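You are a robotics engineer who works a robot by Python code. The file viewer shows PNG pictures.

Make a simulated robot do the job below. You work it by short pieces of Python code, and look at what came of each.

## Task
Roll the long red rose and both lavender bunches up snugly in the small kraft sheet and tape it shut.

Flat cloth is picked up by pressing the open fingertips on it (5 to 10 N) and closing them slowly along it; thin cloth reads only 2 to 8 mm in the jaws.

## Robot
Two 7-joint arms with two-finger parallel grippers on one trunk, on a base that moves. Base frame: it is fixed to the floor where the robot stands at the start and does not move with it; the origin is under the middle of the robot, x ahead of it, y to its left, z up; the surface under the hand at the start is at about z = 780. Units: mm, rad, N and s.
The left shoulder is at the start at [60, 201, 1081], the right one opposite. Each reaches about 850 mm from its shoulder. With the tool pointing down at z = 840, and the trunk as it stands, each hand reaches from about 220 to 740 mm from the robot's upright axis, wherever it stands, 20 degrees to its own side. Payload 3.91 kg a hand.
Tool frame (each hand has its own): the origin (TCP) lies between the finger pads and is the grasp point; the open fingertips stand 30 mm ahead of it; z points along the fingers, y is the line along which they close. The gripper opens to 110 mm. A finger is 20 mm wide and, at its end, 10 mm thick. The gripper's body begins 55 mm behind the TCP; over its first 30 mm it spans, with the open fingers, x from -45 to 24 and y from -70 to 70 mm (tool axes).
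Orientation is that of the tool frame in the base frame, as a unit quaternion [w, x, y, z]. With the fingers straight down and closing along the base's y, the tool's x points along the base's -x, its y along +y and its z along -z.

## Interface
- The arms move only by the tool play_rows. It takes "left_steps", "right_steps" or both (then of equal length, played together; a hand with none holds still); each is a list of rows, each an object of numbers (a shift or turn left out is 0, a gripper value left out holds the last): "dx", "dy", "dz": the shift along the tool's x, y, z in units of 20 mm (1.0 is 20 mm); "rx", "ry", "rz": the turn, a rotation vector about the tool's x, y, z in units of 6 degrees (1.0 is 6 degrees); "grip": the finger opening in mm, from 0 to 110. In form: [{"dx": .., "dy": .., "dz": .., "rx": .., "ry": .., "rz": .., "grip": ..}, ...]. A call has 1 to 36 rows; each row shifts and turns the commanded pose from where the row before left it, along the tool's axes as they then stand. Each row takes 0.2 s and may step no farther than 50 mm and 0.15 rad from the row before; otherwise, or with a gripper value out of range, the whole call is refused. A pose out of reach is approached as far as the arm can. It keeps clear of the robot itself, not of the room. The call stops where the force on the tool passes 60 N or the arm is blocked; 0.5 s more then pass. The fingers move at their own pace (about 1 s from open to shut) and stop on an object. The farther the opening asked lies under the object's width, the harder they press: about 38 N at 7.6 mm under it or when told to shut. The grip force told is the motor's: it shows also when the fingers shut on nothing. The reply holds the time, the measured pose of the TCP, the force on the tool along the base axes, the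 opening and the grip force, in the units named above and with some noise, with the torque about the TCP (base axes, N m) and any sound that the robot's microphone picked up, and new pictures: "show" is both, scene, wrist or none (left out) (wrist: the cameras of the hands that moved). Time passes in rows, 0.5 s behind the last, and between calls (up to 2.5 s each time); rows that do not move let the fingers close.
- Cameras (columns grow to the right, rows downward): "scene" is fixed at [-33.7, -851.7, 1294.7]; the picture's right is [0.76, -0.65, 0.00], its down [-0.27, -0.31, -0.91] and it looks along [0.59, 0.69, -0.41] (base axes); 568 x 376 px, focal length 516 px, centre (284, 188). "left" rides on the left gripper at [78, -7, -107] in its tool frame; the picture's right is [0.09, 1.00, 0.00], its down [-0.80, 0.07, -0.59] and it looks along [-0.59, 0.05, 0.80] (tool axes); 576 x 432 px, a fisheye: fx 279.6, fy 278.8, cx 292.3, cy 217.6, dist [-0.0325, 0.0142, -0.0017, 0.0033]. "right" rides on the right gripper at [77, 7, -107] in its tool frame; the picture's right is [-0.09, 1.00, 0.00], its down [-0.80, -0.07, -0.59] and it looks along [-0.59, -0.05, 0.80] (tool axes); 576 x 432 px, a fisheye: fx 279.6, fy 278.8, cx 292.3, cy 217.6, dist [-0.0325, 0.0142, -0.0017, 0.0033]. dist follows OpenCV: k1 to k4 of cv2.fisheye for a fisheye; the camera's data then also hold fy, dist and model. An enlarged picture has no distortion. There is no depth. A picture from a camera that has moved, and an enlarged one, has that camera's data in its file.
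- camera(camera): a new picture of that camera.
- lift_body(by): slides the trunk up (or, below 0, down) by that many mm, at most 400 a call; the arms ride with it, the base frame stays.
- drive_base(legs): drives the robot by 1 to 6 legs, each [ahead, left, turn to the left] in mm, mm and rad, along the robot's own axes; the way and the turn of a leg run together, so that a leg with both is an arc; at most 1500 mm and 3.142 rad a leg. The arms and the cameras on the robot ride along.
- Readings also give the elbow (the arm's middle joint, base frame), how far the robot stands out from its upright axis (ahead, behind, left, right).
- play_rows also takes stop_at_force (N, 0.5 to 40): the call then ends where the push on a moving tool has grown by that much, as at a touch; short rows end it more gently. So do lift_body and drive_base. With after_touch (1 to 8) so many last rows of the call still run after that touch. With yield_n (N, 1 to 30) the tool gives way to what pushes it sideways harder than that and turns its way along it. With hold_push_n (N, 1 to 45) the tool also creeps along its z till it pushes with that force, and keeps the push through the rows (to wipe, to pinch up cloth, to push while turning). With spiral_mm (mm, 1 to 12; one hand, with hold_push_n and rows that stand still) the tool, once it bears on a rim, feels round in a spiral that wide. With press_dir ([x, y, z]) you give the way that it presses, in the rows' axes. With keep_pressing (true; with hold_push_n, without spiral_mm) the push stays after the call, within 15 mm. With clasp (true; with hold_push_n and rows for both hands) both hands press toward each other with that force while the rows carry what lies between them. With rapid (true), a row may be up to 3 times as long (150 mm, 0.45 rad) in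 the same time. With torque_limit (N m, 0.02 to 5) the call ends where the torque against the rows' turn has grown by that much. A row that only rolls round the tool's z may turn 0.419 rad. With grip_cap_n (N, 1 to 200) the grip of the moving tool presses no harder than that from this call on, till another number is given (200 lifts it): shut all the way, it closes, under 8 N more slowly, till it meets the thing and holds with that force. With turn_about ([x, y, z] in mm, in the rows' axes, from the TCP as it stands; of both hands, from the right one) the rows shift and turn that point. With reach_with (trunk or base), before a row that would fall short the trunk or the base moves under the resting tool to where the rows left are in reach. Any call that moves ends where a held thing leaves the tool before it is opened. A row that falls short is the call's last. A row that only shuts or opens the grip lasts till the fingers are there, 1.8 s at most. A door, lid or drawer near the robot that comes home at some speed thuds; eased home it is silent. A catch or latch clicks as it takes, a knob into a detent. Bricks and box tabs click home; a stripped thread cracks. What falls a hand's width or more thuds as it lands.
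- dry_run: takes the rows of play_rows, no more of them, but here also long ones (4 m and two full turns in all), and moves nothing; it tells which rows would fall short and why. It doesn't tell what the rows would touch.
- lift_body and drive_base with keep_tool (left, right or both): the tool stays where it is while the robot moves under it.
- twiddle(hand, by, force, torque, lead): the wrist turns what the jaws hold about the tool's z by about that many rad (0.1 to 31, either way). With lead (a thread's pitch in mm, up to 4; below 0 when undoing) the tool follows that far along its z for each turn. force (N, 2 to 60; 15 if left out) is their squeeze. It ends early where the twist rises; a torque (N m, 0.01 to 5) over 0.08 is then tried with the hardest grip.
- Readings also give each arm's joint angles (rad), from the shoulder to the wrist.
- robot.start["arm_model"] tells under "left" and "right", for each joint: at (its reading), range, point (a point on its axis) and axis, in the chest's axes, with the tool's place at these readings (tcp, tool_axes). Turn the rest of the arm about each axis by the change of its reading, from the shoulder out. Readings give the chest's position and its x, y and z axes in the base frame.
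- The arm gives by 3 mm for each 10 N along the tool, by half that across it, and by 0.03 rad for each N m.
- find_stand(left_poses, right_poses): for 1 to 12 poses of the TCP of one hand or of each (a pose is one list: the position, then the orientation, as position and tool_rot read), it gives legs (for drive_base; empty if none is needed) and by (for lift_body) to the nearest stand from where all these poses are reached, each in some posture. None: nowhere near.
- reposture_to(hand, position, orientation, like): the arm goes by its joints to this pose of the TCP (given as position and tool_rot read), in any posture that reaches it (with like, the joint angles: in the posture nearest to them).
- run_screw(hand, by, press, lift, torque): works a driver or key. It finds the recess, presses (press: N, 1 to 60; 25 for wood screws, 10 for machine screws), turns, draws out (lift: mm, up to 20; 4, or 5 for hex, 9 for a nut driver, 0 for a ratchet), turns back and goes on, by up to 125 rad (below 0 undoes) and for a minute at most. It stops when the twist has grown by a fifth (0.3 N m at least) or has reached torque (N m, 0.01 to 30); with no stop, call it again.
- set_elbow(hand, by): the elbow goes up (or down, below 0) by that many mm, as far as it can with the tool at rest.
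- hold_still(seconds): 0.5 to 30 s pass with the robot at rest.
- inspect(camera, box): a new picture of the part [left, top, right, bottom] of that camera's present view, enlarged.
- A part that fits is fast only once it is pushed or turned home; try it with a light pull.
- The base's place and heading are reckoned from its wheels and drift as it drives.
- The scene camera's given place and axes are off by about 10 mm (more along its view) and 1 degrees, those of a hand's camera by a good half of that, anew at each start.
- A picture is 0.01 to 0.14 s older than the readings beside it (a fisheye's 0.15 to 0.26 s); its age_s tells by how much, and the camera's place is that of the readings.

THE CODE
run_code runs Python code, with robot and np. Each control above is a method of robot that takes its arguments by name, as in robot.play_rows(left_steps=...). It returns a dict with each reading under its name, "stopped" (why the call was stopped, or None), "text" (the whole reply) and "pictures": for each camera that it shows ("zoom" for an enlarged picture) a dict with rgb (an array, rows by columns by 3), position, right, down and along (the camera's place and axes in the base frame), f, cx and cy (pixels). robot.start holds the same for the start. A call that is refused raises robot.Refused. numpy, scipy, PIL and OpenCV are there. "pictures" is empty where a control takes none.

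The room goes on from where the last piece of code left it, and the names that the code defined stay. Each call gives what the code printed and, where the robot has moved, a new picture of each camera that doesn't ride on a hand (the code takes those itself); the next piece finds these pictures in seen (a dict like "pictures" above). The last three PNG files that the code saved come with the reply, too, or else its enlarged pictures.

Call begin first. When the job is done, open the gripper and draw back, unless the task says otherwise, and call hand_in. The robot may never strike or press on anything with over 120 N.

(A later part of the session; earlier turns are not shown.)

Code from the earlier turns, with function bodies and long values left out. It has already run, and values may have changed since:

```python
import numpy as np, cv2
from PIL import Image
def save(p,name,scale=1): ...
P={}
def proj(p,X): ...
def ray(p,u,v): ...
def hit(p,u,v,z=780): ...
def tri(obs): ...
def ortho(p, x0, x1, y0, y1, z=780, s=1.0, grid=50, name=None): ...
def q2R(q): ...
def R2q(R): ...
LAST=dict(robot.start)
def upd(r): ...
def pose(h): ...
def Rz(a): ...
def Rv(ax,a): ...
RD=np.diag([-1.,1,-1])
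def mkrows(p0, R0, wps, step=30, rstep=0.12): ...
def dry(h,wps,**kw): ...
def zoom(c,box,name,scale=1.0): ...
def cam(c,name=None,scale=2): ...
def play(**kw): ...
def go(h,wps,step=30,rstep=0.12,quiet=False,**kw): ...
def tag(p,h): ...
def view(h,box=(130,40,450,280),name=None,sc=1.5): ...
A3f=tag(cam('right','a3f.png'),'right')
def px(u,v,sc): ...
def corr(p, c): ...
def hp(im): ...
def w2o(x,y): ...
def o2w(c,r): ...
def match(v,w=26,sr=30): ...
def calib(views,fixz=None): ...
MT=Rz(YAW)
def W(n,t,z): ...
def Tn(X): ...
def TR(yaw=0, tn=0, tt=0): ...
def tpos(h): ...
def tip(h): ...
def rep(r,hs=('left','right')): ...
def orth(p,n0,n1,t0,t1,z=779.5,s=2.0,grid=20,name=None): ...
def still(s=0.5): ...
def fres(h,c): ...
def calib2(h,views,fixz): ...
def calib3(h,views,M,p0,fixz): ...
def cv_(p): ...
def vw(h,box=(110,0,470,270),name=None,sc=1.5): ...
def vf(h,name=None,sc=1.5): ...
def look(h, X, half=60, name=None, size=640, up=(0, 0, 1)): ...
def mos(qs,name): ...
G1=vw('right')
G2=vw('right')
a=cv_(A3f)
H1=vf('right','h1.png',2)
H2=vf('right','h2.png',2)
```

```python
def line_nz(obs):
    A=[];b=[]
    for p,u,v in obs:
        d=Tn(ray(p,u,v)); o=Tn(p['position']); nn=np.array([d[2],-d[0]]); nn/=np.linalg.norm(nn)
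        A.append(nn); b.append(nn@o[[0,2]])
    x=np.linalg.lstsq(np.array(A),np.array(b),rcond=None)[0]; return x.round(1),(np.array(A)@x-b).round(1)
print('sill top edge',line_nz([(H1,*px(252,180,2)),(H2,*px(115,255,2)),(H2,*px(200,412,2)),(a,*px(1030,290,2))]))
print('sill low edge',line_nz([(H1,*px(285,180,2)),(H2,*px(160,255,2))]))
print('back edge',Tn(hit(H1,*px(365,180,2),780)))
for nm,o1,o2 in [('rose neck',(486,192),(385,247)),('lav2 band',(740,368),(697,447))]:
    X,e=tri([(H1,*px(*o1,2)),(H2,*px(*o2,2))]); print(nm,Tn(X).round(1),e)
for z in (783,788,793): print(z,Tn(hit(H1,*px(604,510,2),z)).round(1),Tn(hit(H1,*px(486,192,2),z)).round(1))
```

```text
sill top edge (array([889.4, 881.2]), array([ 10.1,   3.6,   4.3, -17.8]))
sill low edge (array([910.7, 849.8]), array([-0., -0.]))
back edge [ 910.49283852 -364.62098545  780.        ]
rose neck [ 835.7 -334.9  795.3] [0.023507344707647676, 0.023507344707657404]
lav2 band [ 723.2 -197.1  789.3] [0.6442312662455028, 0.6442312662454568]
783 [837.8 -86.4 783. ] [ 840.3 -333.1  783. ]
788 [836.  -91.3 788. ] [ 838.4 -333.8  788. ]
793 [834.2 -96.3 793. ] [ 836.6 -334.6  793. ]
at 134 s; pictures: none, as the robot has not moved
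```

```python
def TT(n,t,z,R): # pose with the fingertips' middle at (n,t,z)
    return W(n,t,z)-R[:,2]*30
Rr=TR(90,14)
r=go('right',[(TT(800,-262,880,Rr),Rr,34),(TT(826,-262,830,Rr),Rr,34)],step=15); still()
look('right',(836,-262,792),45,'m1.png',up=(1,0,0))
r=go('right',[(TT(837,-262,789,Rr),Rr)],step=4,stop_at_force=3)
r=play(right_steps=[dict(grip=g) for g in (28,24,20,16,12,8,4,0)]+[{}]*3,grip_cap_n=8); rep(r,['right'])
mos([look('right',(836,-262,792),45,up=(1,0,0)),look('scene',(860,-250,800),120)],'m2.png')
```

```text
t=136.6 stop=None
 right tcp=[ 820.8 -259.8  857.7] tip=[ 828.3 -259.7  828.6] F=[ 0.4 -0.4 -0.6] op=64.5 gf=0.0
t=140.1 stop=None
 right tcp=[ 830.7 -262.7  818. ] tip=[ 838.  -262.7  788.9] F=[-0.4 -0.  -0.1] op=33.7 gf=0.1
t=143.3 stop=None
 right tcp=[ 830.3 -263.3  817. ] tip=[ 837.5 -263.2  787.9] F=[-0.5  0.5 -0.2] op=22.0 gf=7.7
 left_mean force: [0.07, 0.08, 0.02]
 right_mean force: [0.04, 0.03, 0.0]
at 143 s; pictures: scene, m1.png, m2.png
```

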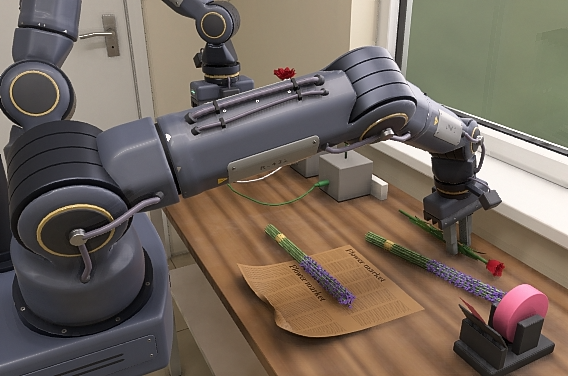

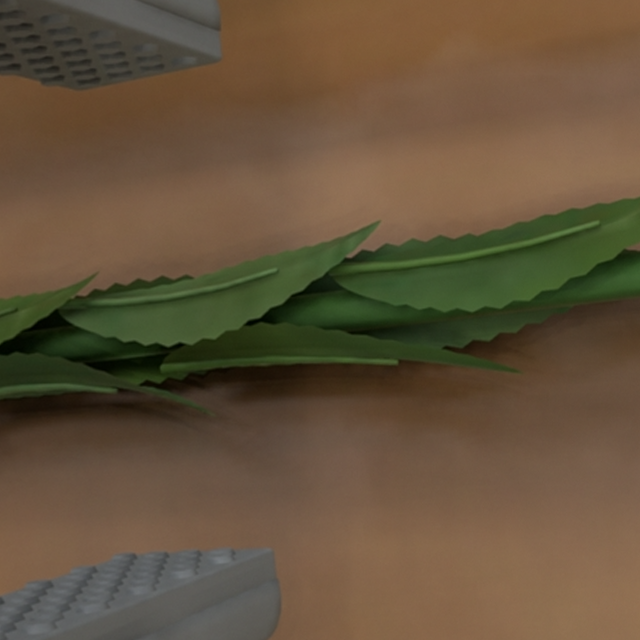

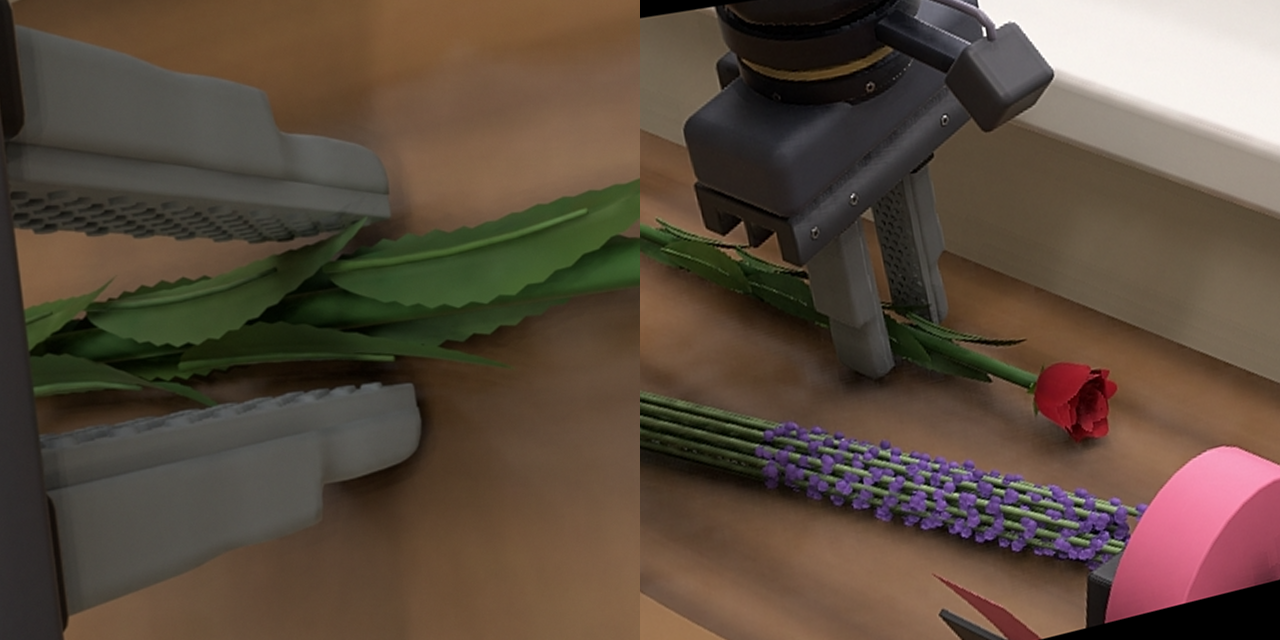

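```python
r=play(right_steps=[dict(grip=34)]+[{}]*2,grip_cap_n=200)
r=go('right',[(TT(826,-262,830,Rr),Rr),(TT(790,-280,880,Rr),Rr),(TT(749,-330,900,TR(104.6)),TR(104.6),40)],step=20)
R1=TR(-90+2.2)
r=go('left',[(TT(558.5,-160,860,R1),R1,42),(TT(558.5,-162,815,R1),R1,42)]); still()
I1=vw('left',(160,60,420,280))
orth(I1,500,620,-330,0,z=790,s=3,name='o1.png')
```

```text
t=147.2 stop=None
 right tcp=[ 746.  -328.7  930. ] tip=[ 745.7 -328.7  900. ] F=[ 0.  -0.1 -0.1] op=39.9 gf=0.0
t=150.1 stop=None
 left tcp=[ 559.9 -162.2  846.1] tip=[ 559.8 -162.4  816.1] F=[ 0.2 -0.1 -1. ] op=41.5 gf=0.0
at 151 s; pictures: scene, o1.png
```

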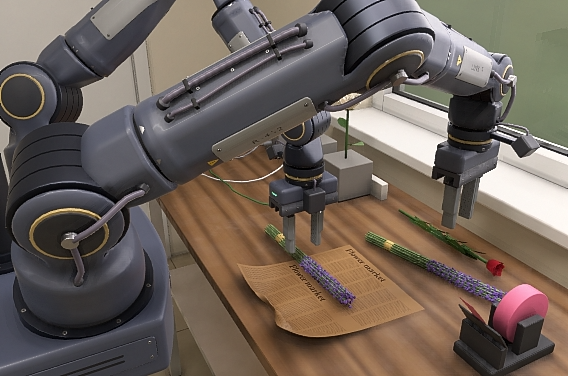

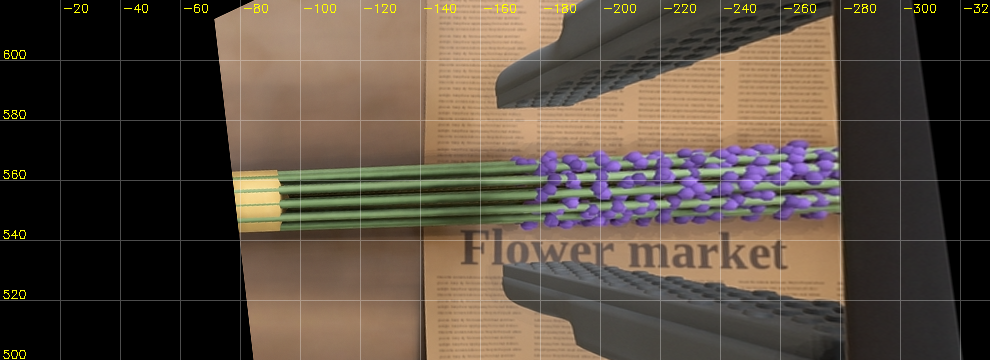

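```python
r=go('left',[(TT(556.5,-164,790,R1),R1)],step=8)
r=go('left',[(TT(556.5,-164,781.5,R1),R1)],step=2,stop_at_force=3)
r=play(left_steps=[dict(grip=g) for g in (34,28,22,16,0)]+[{}]*2,grip_cap_n=16); rep(r,['left'])
R2=TR(-90.9)
r=go('left',[(TT(556.5,-164,790,R1),R1,None,2),(TT(565,-258,790,R2),R2,None,9),(TT(565,-258,782.5,R2),R2,None,3)])
r=play(left_steps=[{}]*2+[dict(grip=g) for g in (22,25,28,32,36)]+[{}]*3); rep(r,['left'])
r=go('left',[(TT(565,-258,830,R2),R2),(TT(545,-80,900,R2),R2,70)],step=20); still()
I2=vw('left')
orth(I2,400,700,-460,-60,z=790,s=2.5,name='o1.png')
```

```text
t=151.9 stop=None
 left tcp=[ 555.4 -163.   819.5] tip=[ 555.3 -162.9  789.5] F=[ 0.2 -0.  -0.5] op=41.5 gf=0.0
t=153.2 stop=None
 left tcp=[ 556.3 -164.3  811.3] tip=[ 556.4 -164.2  781.3] F=[-1.6 -0.4 -0.3] op=41.5 gf=0.1
t=155.8 stop=None
 left tcp=[ 556.8 -164.4  810.9] tip=[ 556.8 -164.3  780.9] F=[ 0.4 -1.   0.5] op=21.4 gf=14.7
 left_mean force: [-0.12, 0.17, 0.18]
 right_mean force: [-0.07, -0.08, -0.16]
t=158.9 stop=None
 left tcp=[ 564.7 -258.5  812.7] tip=[ 564.6 -258.5  782.7] F=[-0.3 -0.1  0.1] op=21.4 gf=14.9
t=161.2 stop=None
 left tcp=[ 565.9 -258.9  813.3] tip=[ 565.8 -259.   783.3] F=[-0.4 -0.6 -0.5] op=36.2 gf=0.1
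 left_mean force: [-0.01, -0.03, -0.01]
 right_mean force: [-0.11, 0.07, 0.08]
t=164.3 stop=None
 left tcp=[542.9 -77.3 931.2] tip=[543.1 -77.4 901.2] F=[ 0.2 -0.4 -0.3] op=70.4 gf=0.1
at 165 s; pictures: scene, o1.png
```

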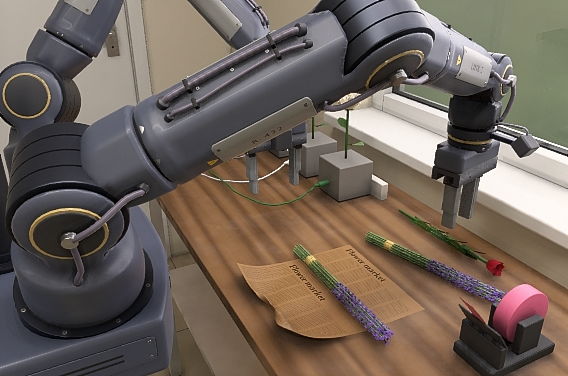

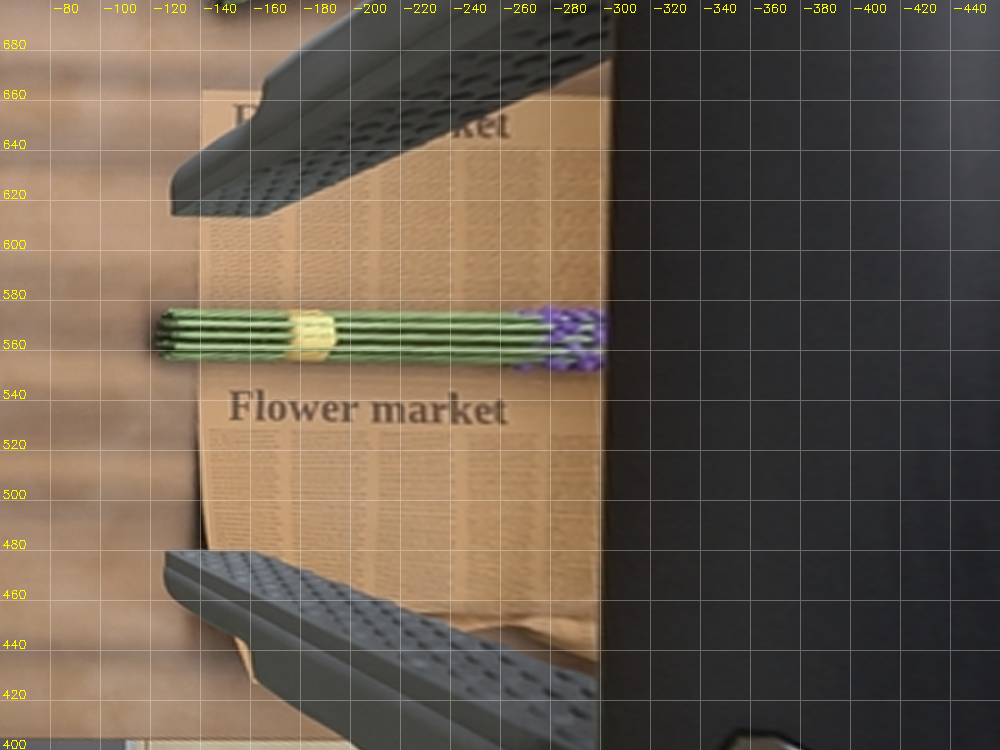

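```python
r=go('left',[(TT(565.5,-262,850,R2),R2,38),(TT(565.5,-262,815,R2),R2,38)],grip_cap_n=200)
r=go('left',[(TT(565.5,-262,790,R2),R2,None,3),(TT(565.5,-262,782,R2),R2,None,4)])
r=play(left_steps=[dict(grip=g) for g in (32,26,22,16,0)]+[{}]*2,grip_cap_n=16); rep(r,['left'])
r=go('left',[(TT(565.5,-262,788,R2),R2,None,2),(TT(565.5,-249,788,R2),R2,None,3),(TT(565.5,-249,782,R2),R2,None,3)])
r=play(left_steps=[{}]*2+[dict(grip=g) for g in (22,25,28,32,36)]+[{}]*3)
r=go('left',[(TT(565,-249,830,R2),R2),(TT(545,-40,880,R2),R2,70)],step=20,grip_cap_n=200)
R3=TR(104.6)
r=go('right',[(TT(746,-283,850,R3),R3,38),(TT(746,-283,815,R3),R3,38)]); still()
I3=vw('right',(160,60,420,280))
orth(I3,680,820,-430,-200,z=790,s=4,name='o1.png')
```

```text
t=166.9 stop=None
 left tcp=[ 565.5 -264.8  843.7] tip=[ 565.6 -264.7  813.7] F=[-0.5 -0.6  0.9] op=38.2 gf=0.0
t=168.5 stop=None
 left tcp=[ 565.8 -260.8  812.3] tip=[ 565.6 -261.   782.3] F=[ 0.2  0.3 -0.5] op=38.2 gf=0.0
t=170.9 stop=None
 left tcp=[ 565.6 -260.7  812.2] tip=[ 565.6 -260.8  782.2] F=[-0.5  0.4 -0.1] op=21.2 gf=13.8
 left_mean force: [-0.18, 0.18, 0.17]
 right_mean force: [0.09, -0.02, 0.05]
t=172.9 stop=None
 left tcp=[ 566.1 -249.3  813.2] tip=[ 566.2 -249.3  783.2] F=[0.5 0.5 2.3] op=21.2 gf=14.1
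t=178.4 stop=None
 left tcp=[545.3 -38.4 910.4] tip=[545.3 -38.5 880.4] F=[ 0.3 -0.7  0. ] op=70.3 gf=0.2
t=180.1 stop=None
 right tcp=[ 746.7 -282.9  843.9] tip=[ 746.9 -282.9  813.9] F=[-0.7 -0.3 -0.8] op=38.0 gf=0.1
at 181 s; pictures: scene, o1.png
```

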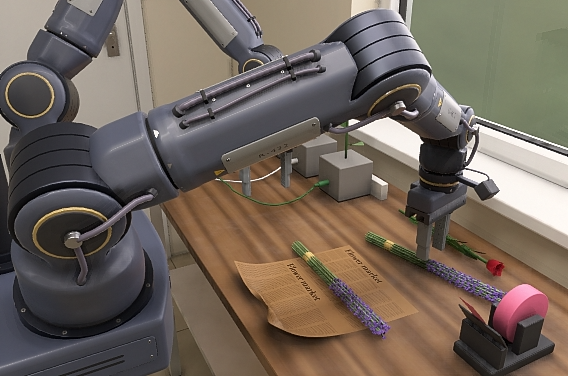

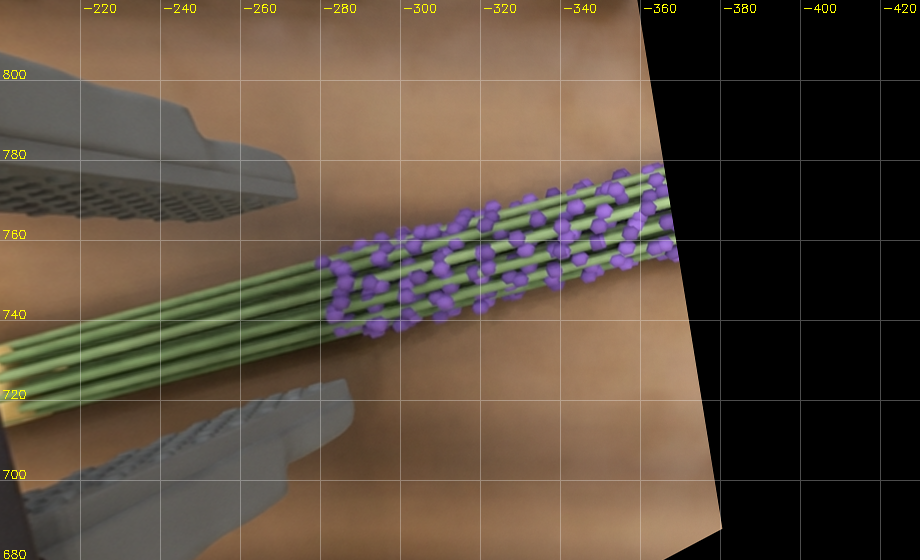

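```python
r=go('left',[(TT(545,-170,900,R2),R2,110)]); still()
I2=vw('left'); orth(I2,400,700,-460,-60,z=785,s=2.5,name='o1.png')
r=go('left',[(TT(545,-30,880,R2),R2,70)])
r=go('right',[(TT(745,-283,792,R3),R3)],step=8)
r=go('right',[(TT(745,-283,778,R3),R3)],step=1.5,stop_at_force=3)
z0=tip('right')[2]
r=go('right',[(TT(745,-283,z0+1,R3),R3)])
r=play(right_steps=[dict(grip=g) for g in (32,26,22,16,0)]+[{}]*2,grip_cap_n=16); rep(r,['right'])
```

```text
t=182.1 stop=None
 left tcp=[ 544.1 -170.4  930.5] tip=[ 544.2 -170.1  900.5] F=[-0.   0.2 -0.2] op=110.0 gf=0.0
t=184.1 stop=None
 left tcp=[546.3 -31.5 908.1] tip=[546.2 -31.7 878.1] F=[ 0.1  0.4 -0.7] op=70.0 gf=0.1
t=185.1 stop=None
 right tcp=[ 745.3 -282.3  823.5] tip=[ 745.4 -282.3  793.5] F=[ 0.2 -0.6 -0.9] op=38.0 gf=0.0
t=187.9 stop=stopped in row 11 (right hand): the force on the tool changed by as much as was asked; the commanded pose now lies on the row's line, as far along as the tool got
 right tcp=[ 744.2 -284.2  810.2] tip=[ 744.1 -284.3  780.2] F=[-0.2  0.4  0.1] op=38.0 gf=0.1
 stopped in row 11 (right hand): the force on the tool changed by as much as was asked; the commanded pose now lies on the row's line, as far along as the tool got
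t=188.5 stop=None
 right tcp=[ 744.4 -282.3  811.4] tip=[ 744.4 -282.2  781.4] F=[ 0.4 -0.2  0.5] op=38.0 gf=0.1
t=190.8 stop=None
 right tcp=[ 744.8 -282.5  811.1] tip=[ 744.7 -282.4  781.1] F=[-1.7  0.8 -1. ] op=21.5 gf=14.7
 left_mean force: [-0.03, 0.18, 0.01]
 right_mean force: [0.07, -0.11, -0.13]
at 191 s; pictures: scene, o1.png
```

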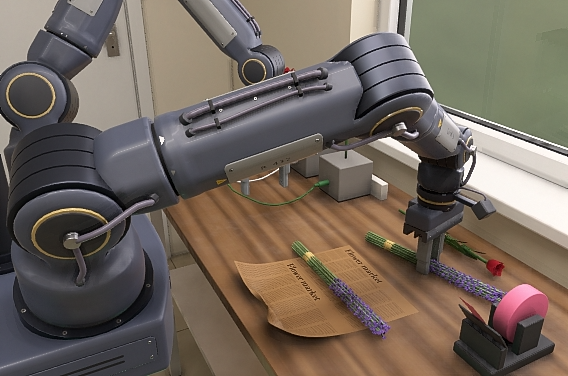

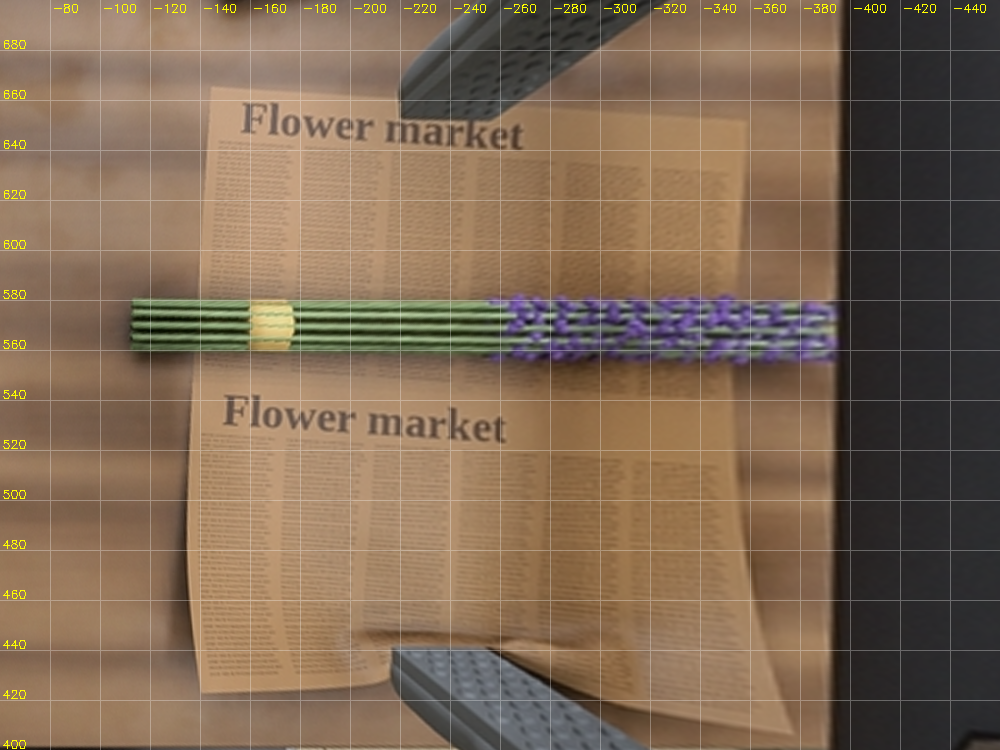

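```python
R4=TR(90-3.7)
r=go('right',[(TT(745,-281,814,R3),R3,None,4),(TT(620,-258,816,R4),R4,None,8),(TT(530,-252.5,816,R4),R4,None,6)])
if not r['stopped']:
    r=go('right',[(TT(530,-252.5,792,R4),R4,None,4),(TT(530,-252.5,783,R4),R4,None,4)])
    r=play(right_steps=[{}]*2+[dict(grip=g) for g in (22,25,28,30)]+[{}]*3); rep(r,['right'])
    r=go('right',[(TT(530,-252.5,820,R4),R4,None,4)])
    r=go('right',[(TT(545,-260,930,R4),R4,110)],grip_cap_n=200); still()
    I3=vw('right'); orth(I3,400,700,-460,-60,z=785,s=2.5,name='o1.png')
```

```text
t=194.9 stop=None
 right tcp=[ 531.3 -252.6  846.3] tip=[ 531.4 -252.4  816.3] F=[ 0.5 -0.3  0. ] op=21.5 gf=13.5
t=196.9 stop=None
 right tcp=[ 529.8 -251.3  813.9] tip=[ 529.7 -251.4  783.9] F=[-0.2  0.7 -0.2] op=21.5 gf=14.4
t=200.1 stop=None
 right tcp=[ 529.9 -251.4  814.2] tip=[ 530.  -251.7  784.2] F=[-0.6 -0.2  0.2] op=30.4 gf=0.1
 left_mean force: [0.11, 0.04, -0.08]
 right_mean force: [-0.03, -0.03, -0.08]
t=201.3 stop=None
 right tcp=[ 530.6 -252.   847.2] tip=[ 530.4 -251.8  817.2] F=[-0.2 -0.1  0.9] op=30.4 gf=0.1
t=202.6 stop=None
 right tcp=[ 542.7 -260.6  962.3] tip=[ 542.9 -260.6  932.3] F=[0.4 0.6 0. ] op=109.9 gf=0.1
at 203 s; pictures: scene, o1.png
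```

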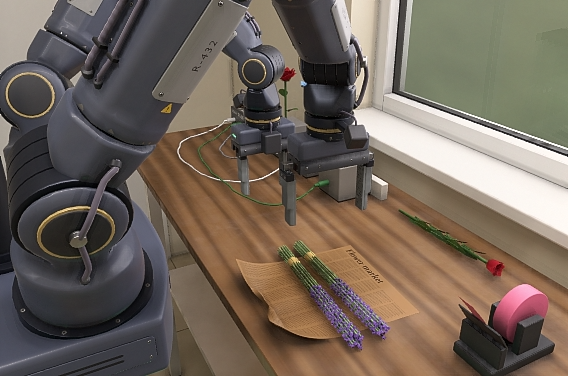

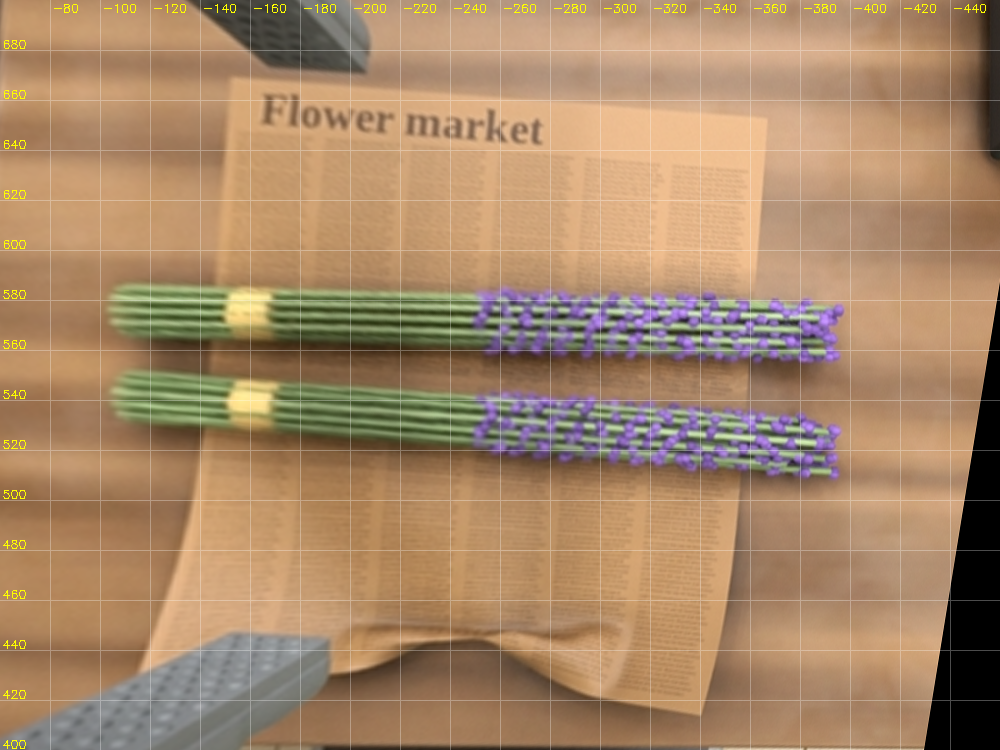

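```python
FR=dict(n=546.0,t=-252.0,psi=-4.3)
def Lw(u,v,z): return W(FR['n'],FR['t'],0)+MT@Rz(FR['psi'])@np.array([u,v,z],float)
def Ll(X): return (MT@Rz(FR['psi'])).T@(np.asarray(X,float)-W(FR['n'],FR['t'],0))
def LT(u,v,z): return Tn(Lw(u,v,z))
def LR(yaw,roll=0,tt=0):
    # roll>0: the hand swings over to the far side (as the bundle rolls away); tt>0 fingers point toward +v
    return MT@Rz(FR['psi'])@Rv([0,1,0],roll)@Rv([1,0,0],tt)@Rz(yaw)@RD
def LP(u,v,z,R): return Lw(u,v,z)-R[:,2]*30
def ltip(h):
    p,R=pose(h); return Ll(p+R[:,2]*30)
def rep(r,hs=('left','right')):
    s='t=%.1f stop=%s'%(r.get('time_s',-1),r['stopped'])
    for h in hs:
        F=LAST[h+'_contact_force']
        if h+'_mean force' in r: F=r[h+'_mean force']
        s+='\n %s ltip=%s F=%s op=%s gf=%s'%(h,ltip(h).round(1),((MT@Rz(FR['psi'])).T@np.array(F)).round(1),LAST[h+'_opening'],LAST[h+'_gripper_force'])
    for k in r:
        if k not in robot.start and 'joints allow' not in k and 'mean' not in k and not k.startswith('stopped'): s+='\n %s: %s'%(k,r[k])
    print(s)
Ra=LR(90)
r=go('right',[(LP(8,0,830,Ra),Ra,84),(LP(8,0,815,Ra),Ra,84),(LP(8,0,785,Ra),Ra,None,6)])
rows=mkrows(*pose('right'),[(LP(8*(1-k),0,785,Ra),Ra,84-k*36,1) for k in np.linspace(0.1,1,12)])
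r=play(right_steps=rows+[dict(grip=46),dict(grip=44),dict(grip=40),dict(grip=30),{},{}],grip_cap_n=5); rep(r,['right'])
Rs=LR(-90,0,-35)
r=go('left',[(LP(0,175,850,Rs),Rs,62),(LP(0,135,815,Rs),Rs,62)]); still()
mos([look('left',LT(0,100,795),70),look('scene',LT(0,0,790),170)],'m1.png')
```

```text
t=205.6 stop=None
 right ltip=[  8.6   1.1 783.4] F=[0.3 0.5 0.7] op=83.9 gf=0.1
t=221.0 stop=None
 right ltip=[ -1.5  -1.1 785. ] F=[ 0.1 -0.  -0.4] op=44.1 gf=4.1
t=223.1 stop=None
 left ltip=[8.000e-01 1.344e+02 8.167e+02] F=[-0.3 -0.2 -0.6] op=61.9 gf=0.1
at 224 s; pictures: scene, m1.png
```

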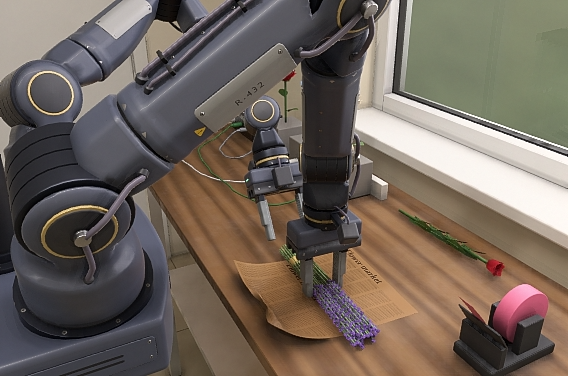

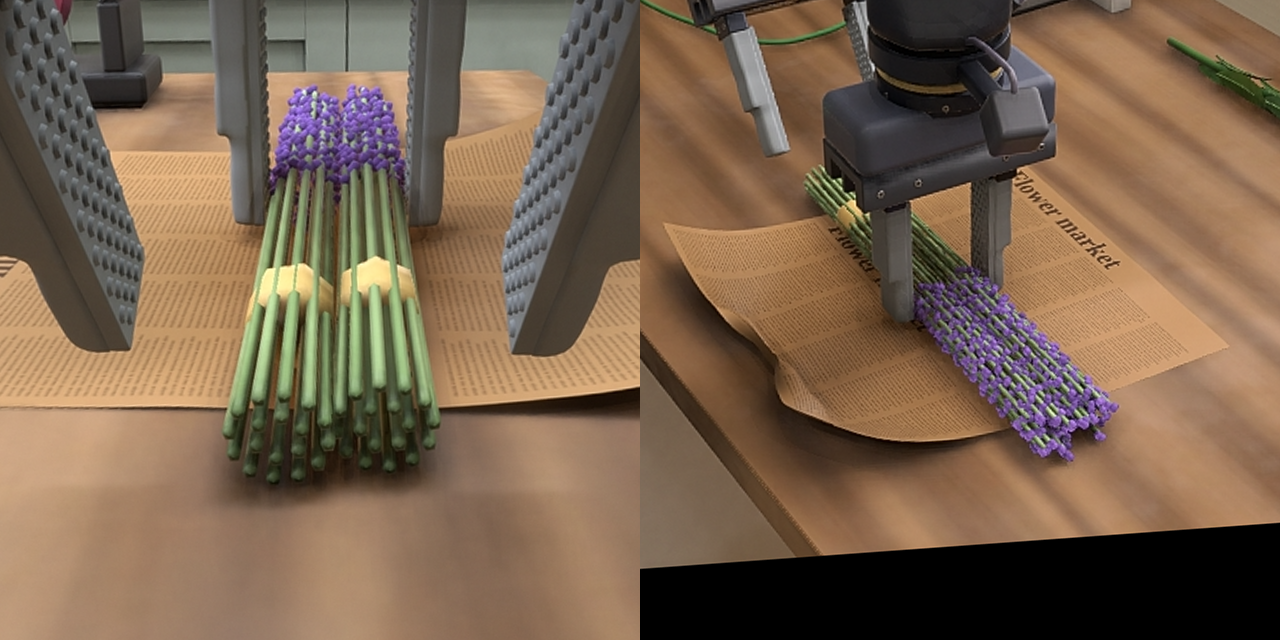

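```python
np.set_printoptions(suppress=True,linewidth=150)
def orthL(p,u0,u1,v0,v1,z=780,s=2.5,grid=20,name=None):
    q=dict(p); M=(MT@Rz(FR['psi'])).T
    q['position']=Ll(p['position'])
    for k in('right','down','along'): q[k]=M@p[k]
    return ortho(q,u0,u1,v0,v1,z,s,grid,name)
J1=vw('left',(170,80,410,260))
a_=orthL(J1,-60,60,40,180,z=780,s=4,grid=10); b_=orthL(J1,-60,60,40,180,z=790,s=4,grid=10)
Image.fromarray(np.hstack([a_,b_])).save('o1.png')
```

```text
at 226 s; pictures: o1.png
```

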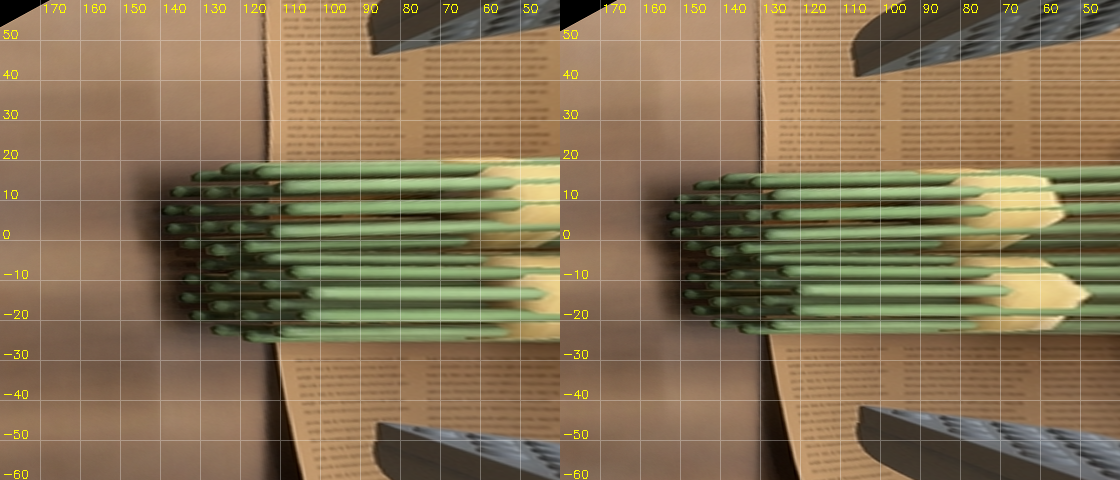

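```python
r=go('left',[(LP(-2.5,125,795,Rs),Rs,None,3),(LP(-2.5,125,786.5,Rs),Rs,None,4)])
r=play(left_steps=[dict(grip=g) for g in (56,50,46,42,36,30)]+[{}]*2,grip_cap_n=10); rep(r)
r=play(right_steps=[dict(grip=56)]+[{}]*2,grip_cap_n=200); rep(r)
r=go('right',[(LP(0,0,840,Ra),Ra)],step=15)
q1=look('left',LT(0,100,795),70)
r=go('right',[(TT(780,-262,880,Rr),Rr,34),(TT(826,-258,830,Rr),Rr,34)],step=25); still()
J2=vw('right',(160,60,420,280))
orth(J2,800,880,-400,-180,z=793,s=4,name='o1.png')
mos([q1,look('scene',LT(0,0,790),170)],'m1.png')
```

```text
t=229.7 stop=None
 left ltip=[ -3.1 125.9 786. ] F=[-0.9  0.3  0.1] op=61.9 gf=0.0
t=237.8 stop=None
 left ltip=[ -3.3 125.6 785.9] F=[0.7 0.5 0.4] op=38.5 gf=9.2
 right ltip=[ -1.5  -1.2 785. ] F=[-0.6 -0.7 -0.6] op=43.8 gf=4.4
t=239.0 stop=None
 left ltip=[ -2.8 125.4 785.6] F=[0.4 0.9 0.7] op=38.5 gf=9.2
 right ltip=[ -1.1  -0.6 784.9] F=[-0.5 -0.4 -0. ] op=56.3 gf=0.1
t=240.3 stop=None
 right ltip=[  0.3  -0.7 841.2] F=[-0.   0.6  0.2] op=56.3 gf=0.0
t=243.7 stop=None
 right ltip=[280.4  15.3 829.3] F=[-0.4 -0.3 -0.5] op=34.0 gf=0.1
at 244 s; pictures: scene, o1.png, m1.png
```

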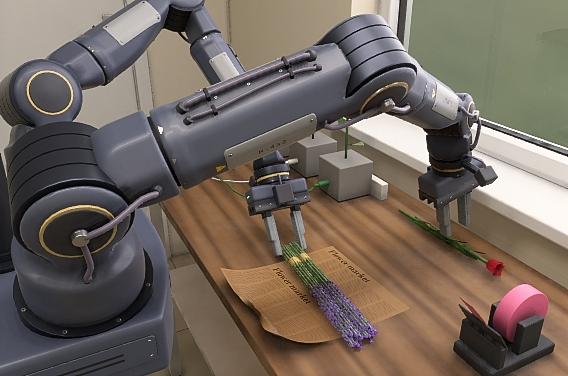

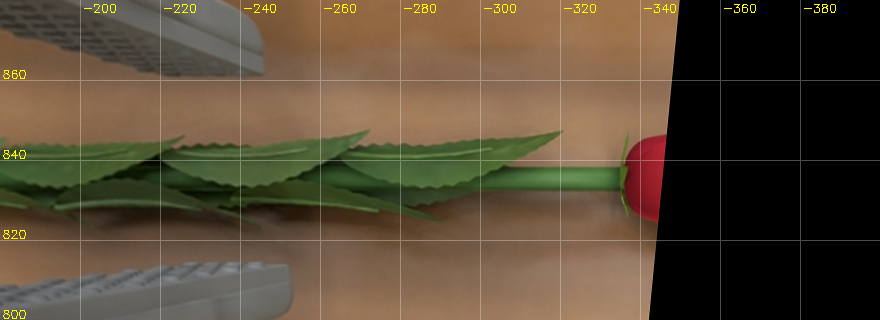

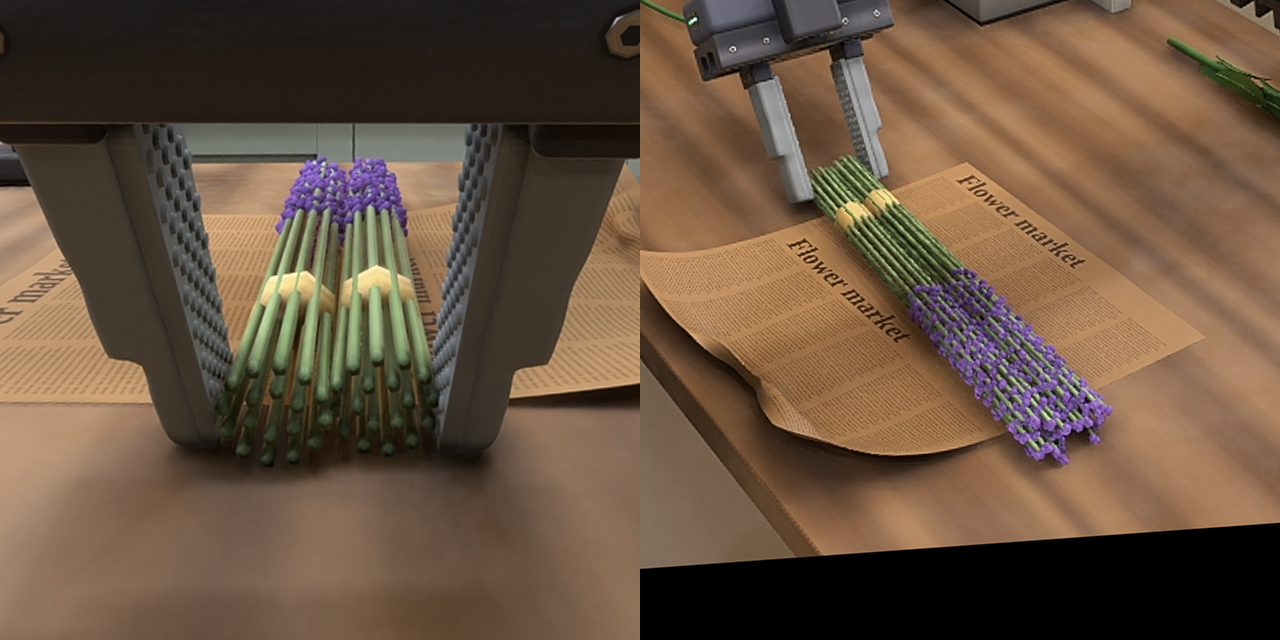

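```python
s1=look('scene',LT(0,0,790),170); still(6); s2=look('scene',LT(0,0,790),170)
d=cv2.absdiff(s1['rgb'],s2['rgb'])*3
Image.fromarray(np.hstack([s2['rgb'],d])).save('m1.png')
r=go('right',[(TT(780,-262,880,Rr),Rr,34),(LP(0,-30,930,Ra),Ra,110)],step=25); still()
J3=vw('right'); orthL(J3,-170,170,-190,190,z=781,name='o1.png')
```

```text
t=256.7 stop=None
 right ltip=[ -0.3 -28.9 930.7] F=[ 0.2 -0.  -1.3] op=109.9 gf=0.0
at 257 s; pictures: scene, m1.png, o1.png
```

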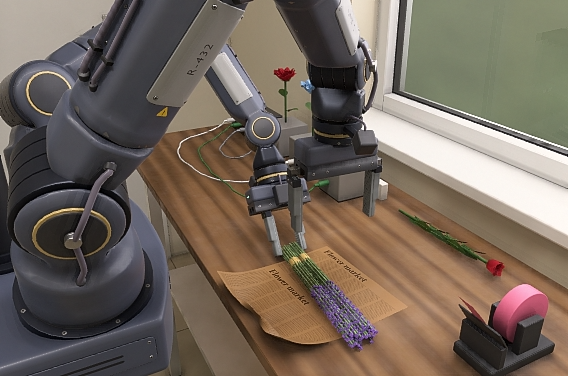

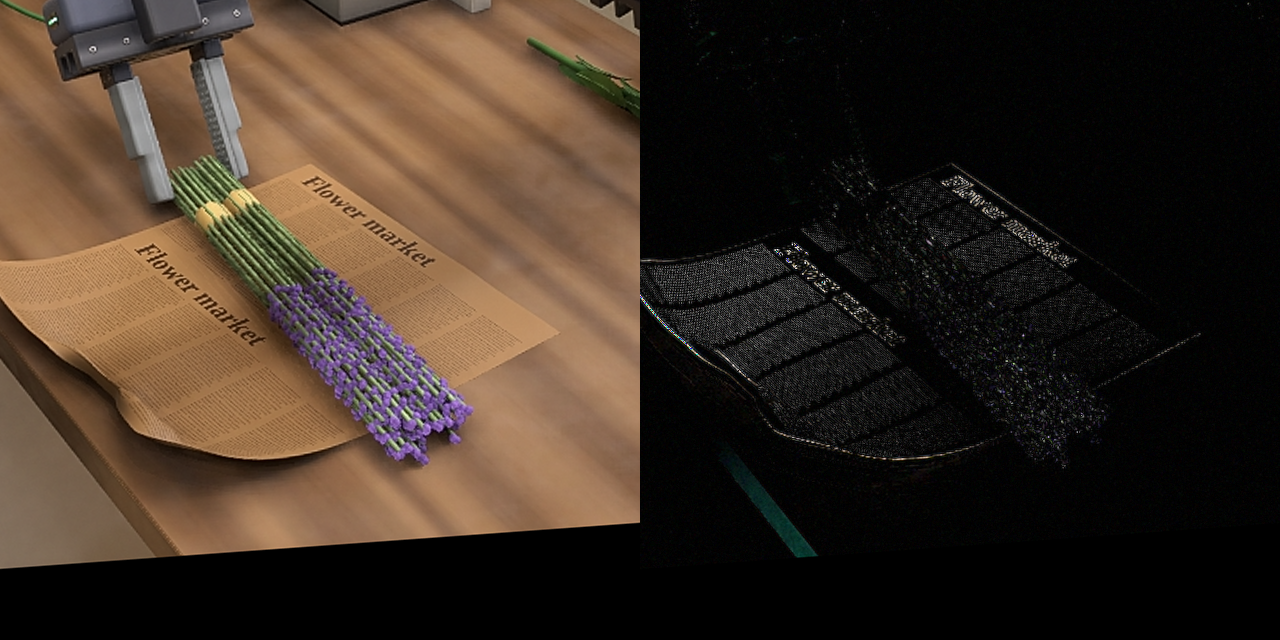

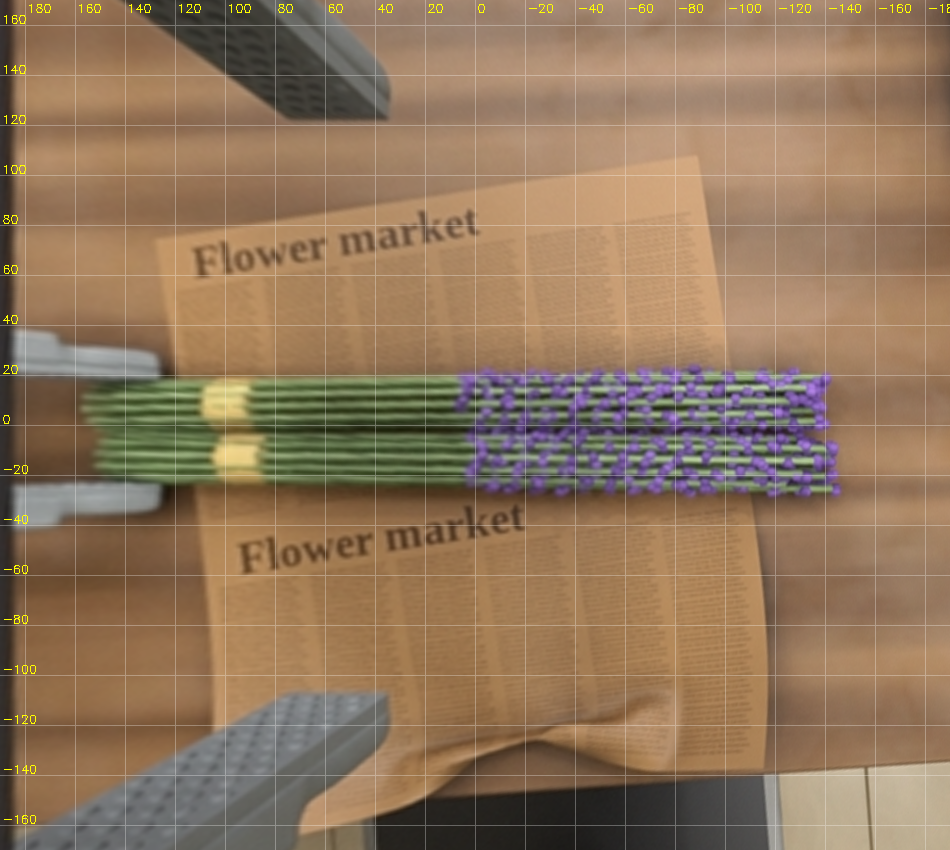

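```python
r=go('right',[(TT(780,-255,880,Rr),Rr,32),(TT(826,-255,830,Rr),Rr,32)],step=30)
r=go('right',[(TT(835,-255,795,Rr),Rr,None,3),(TT(836.5,-255,787.3,Rr),Rr,None,3)])
r=play(right_steps=[dict(grip=g) for g in (26,20,0)]+[{}]*2,grip_cap_n=18); rep(r,['right'])
R5=TR(90,4)
r=go('right',[(TT(833,-255,797,Rr),Rr,None,2),(TT(790,-258,800,Rr),Rr,None,3),(TT(720,-275,806,R5),R5,None,4)])
print(tip('right'))
if not r['stopped']:
    r=go('right',[(LP(110,-58,828,Ra),Ra,None,4),(LP(-2,-58,828,Ra),Ra,None,6)])
mos([look('left',LT(0,0,810),70),look('right',LT(0,-80,810),70,up=(1,0,0))],'m1.png')
```

```text
t=261.9 stop=None
 right ltip=[280.   17.  830.2] F=[ 1.1 -0.6  0.4] op=31.7 gf=0.0
t=263.6 stop=None
 right ltip=[290.   19.6 785.8] F=[-0.2 -0.8  0.6] op=31.7 gf=0.1
t=265.3 stop=None
 right ltip=[290.   19.9 786.2] F=[0.1 0.1 0.1] op=21.2 gf=18.4
t=267.6 stop=None
 right ltip=[174.8  -9.4 806.7] F=[-0.1 -0.3  0.2] op=21.2 gf=18.3
[ 719.59283672 -274.51625355  806.67503588]
t=270.1 stop=None
 right ltip=[ -2.8 -59.1 828.2] F=[-0.   0.1 -0.2] op=21.2 gf=18.6
at 271 s; pictures: scene, m1.png
```

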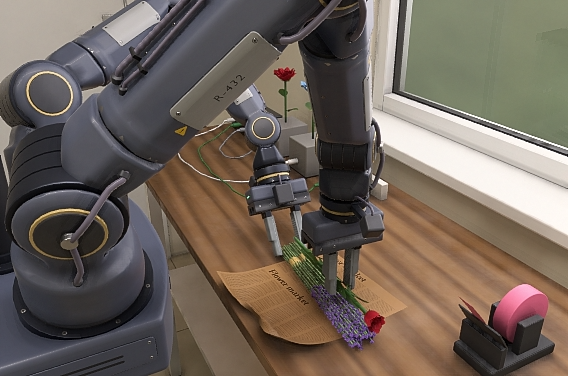

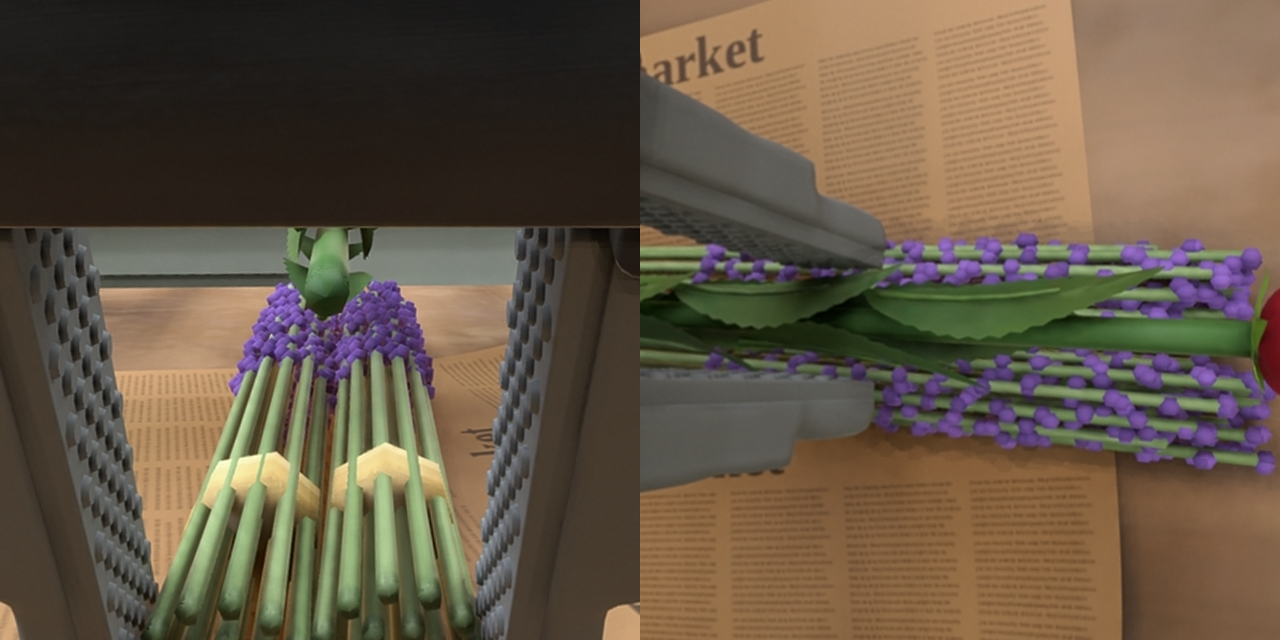

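```python
r=go('right',[(LP(-2.5,-61,812,Ra),Ra,None,3)])
r=go('right',[(LP(-2.5,-61,803,Ra),Ra,None,6)],stop_at_force=2)
q0=look('left',LT(0,0,810),70)
r=play(right_steps=[dict(grip=g) for g in (23,26,30,34)]+[{}]*2,grip_cap_n=200); rep(r)
r=go('right',[(LP(-2.5,-61,840,Ra),Ra,None,3),(LP(10,-30,920,Ra),Ra,110)]); still()
J3=vw('right'); orthL(J3,-170,170,-190,190,z=781,name='o1.png')
mos([q0,look('left',LT(0,0,810),70)],'m1.png')
```

```text
t=273.5 stop=None
 right ltip=[ -1.8 -62.3 812.2] F=[ 0.8  0.9 -0.3] op=21.2 gf=18.2
t=274.9 stop=stopped in row 4 (right hand): the force on the tool changed by as much as was asked; the commanded pose now lies on the row's line, as far along as the tool got
 right ltip=[ -1.6 -60.2 807.5] F=[0.3 1.  0.6] op=21.2 gf=18.9
t=277.2 stop=None
 left ltip=[ -2.7 125.1 785.6] F=[0.2 0.3 0.6] op=38.5 gf=9.1
 right ltip=[ -1.6 -60.2 807.1] F=[-0.1  0.1  0. ] op=33.9 gf=0.1
t=279.0 stop=None
 right ltip=[  9.8 -30.2 921. ] F=[-0.5  0.2 -0.1] op=110.1 gf=0.1
at 281 s; pictures: scene, o1.png, m1.png
```

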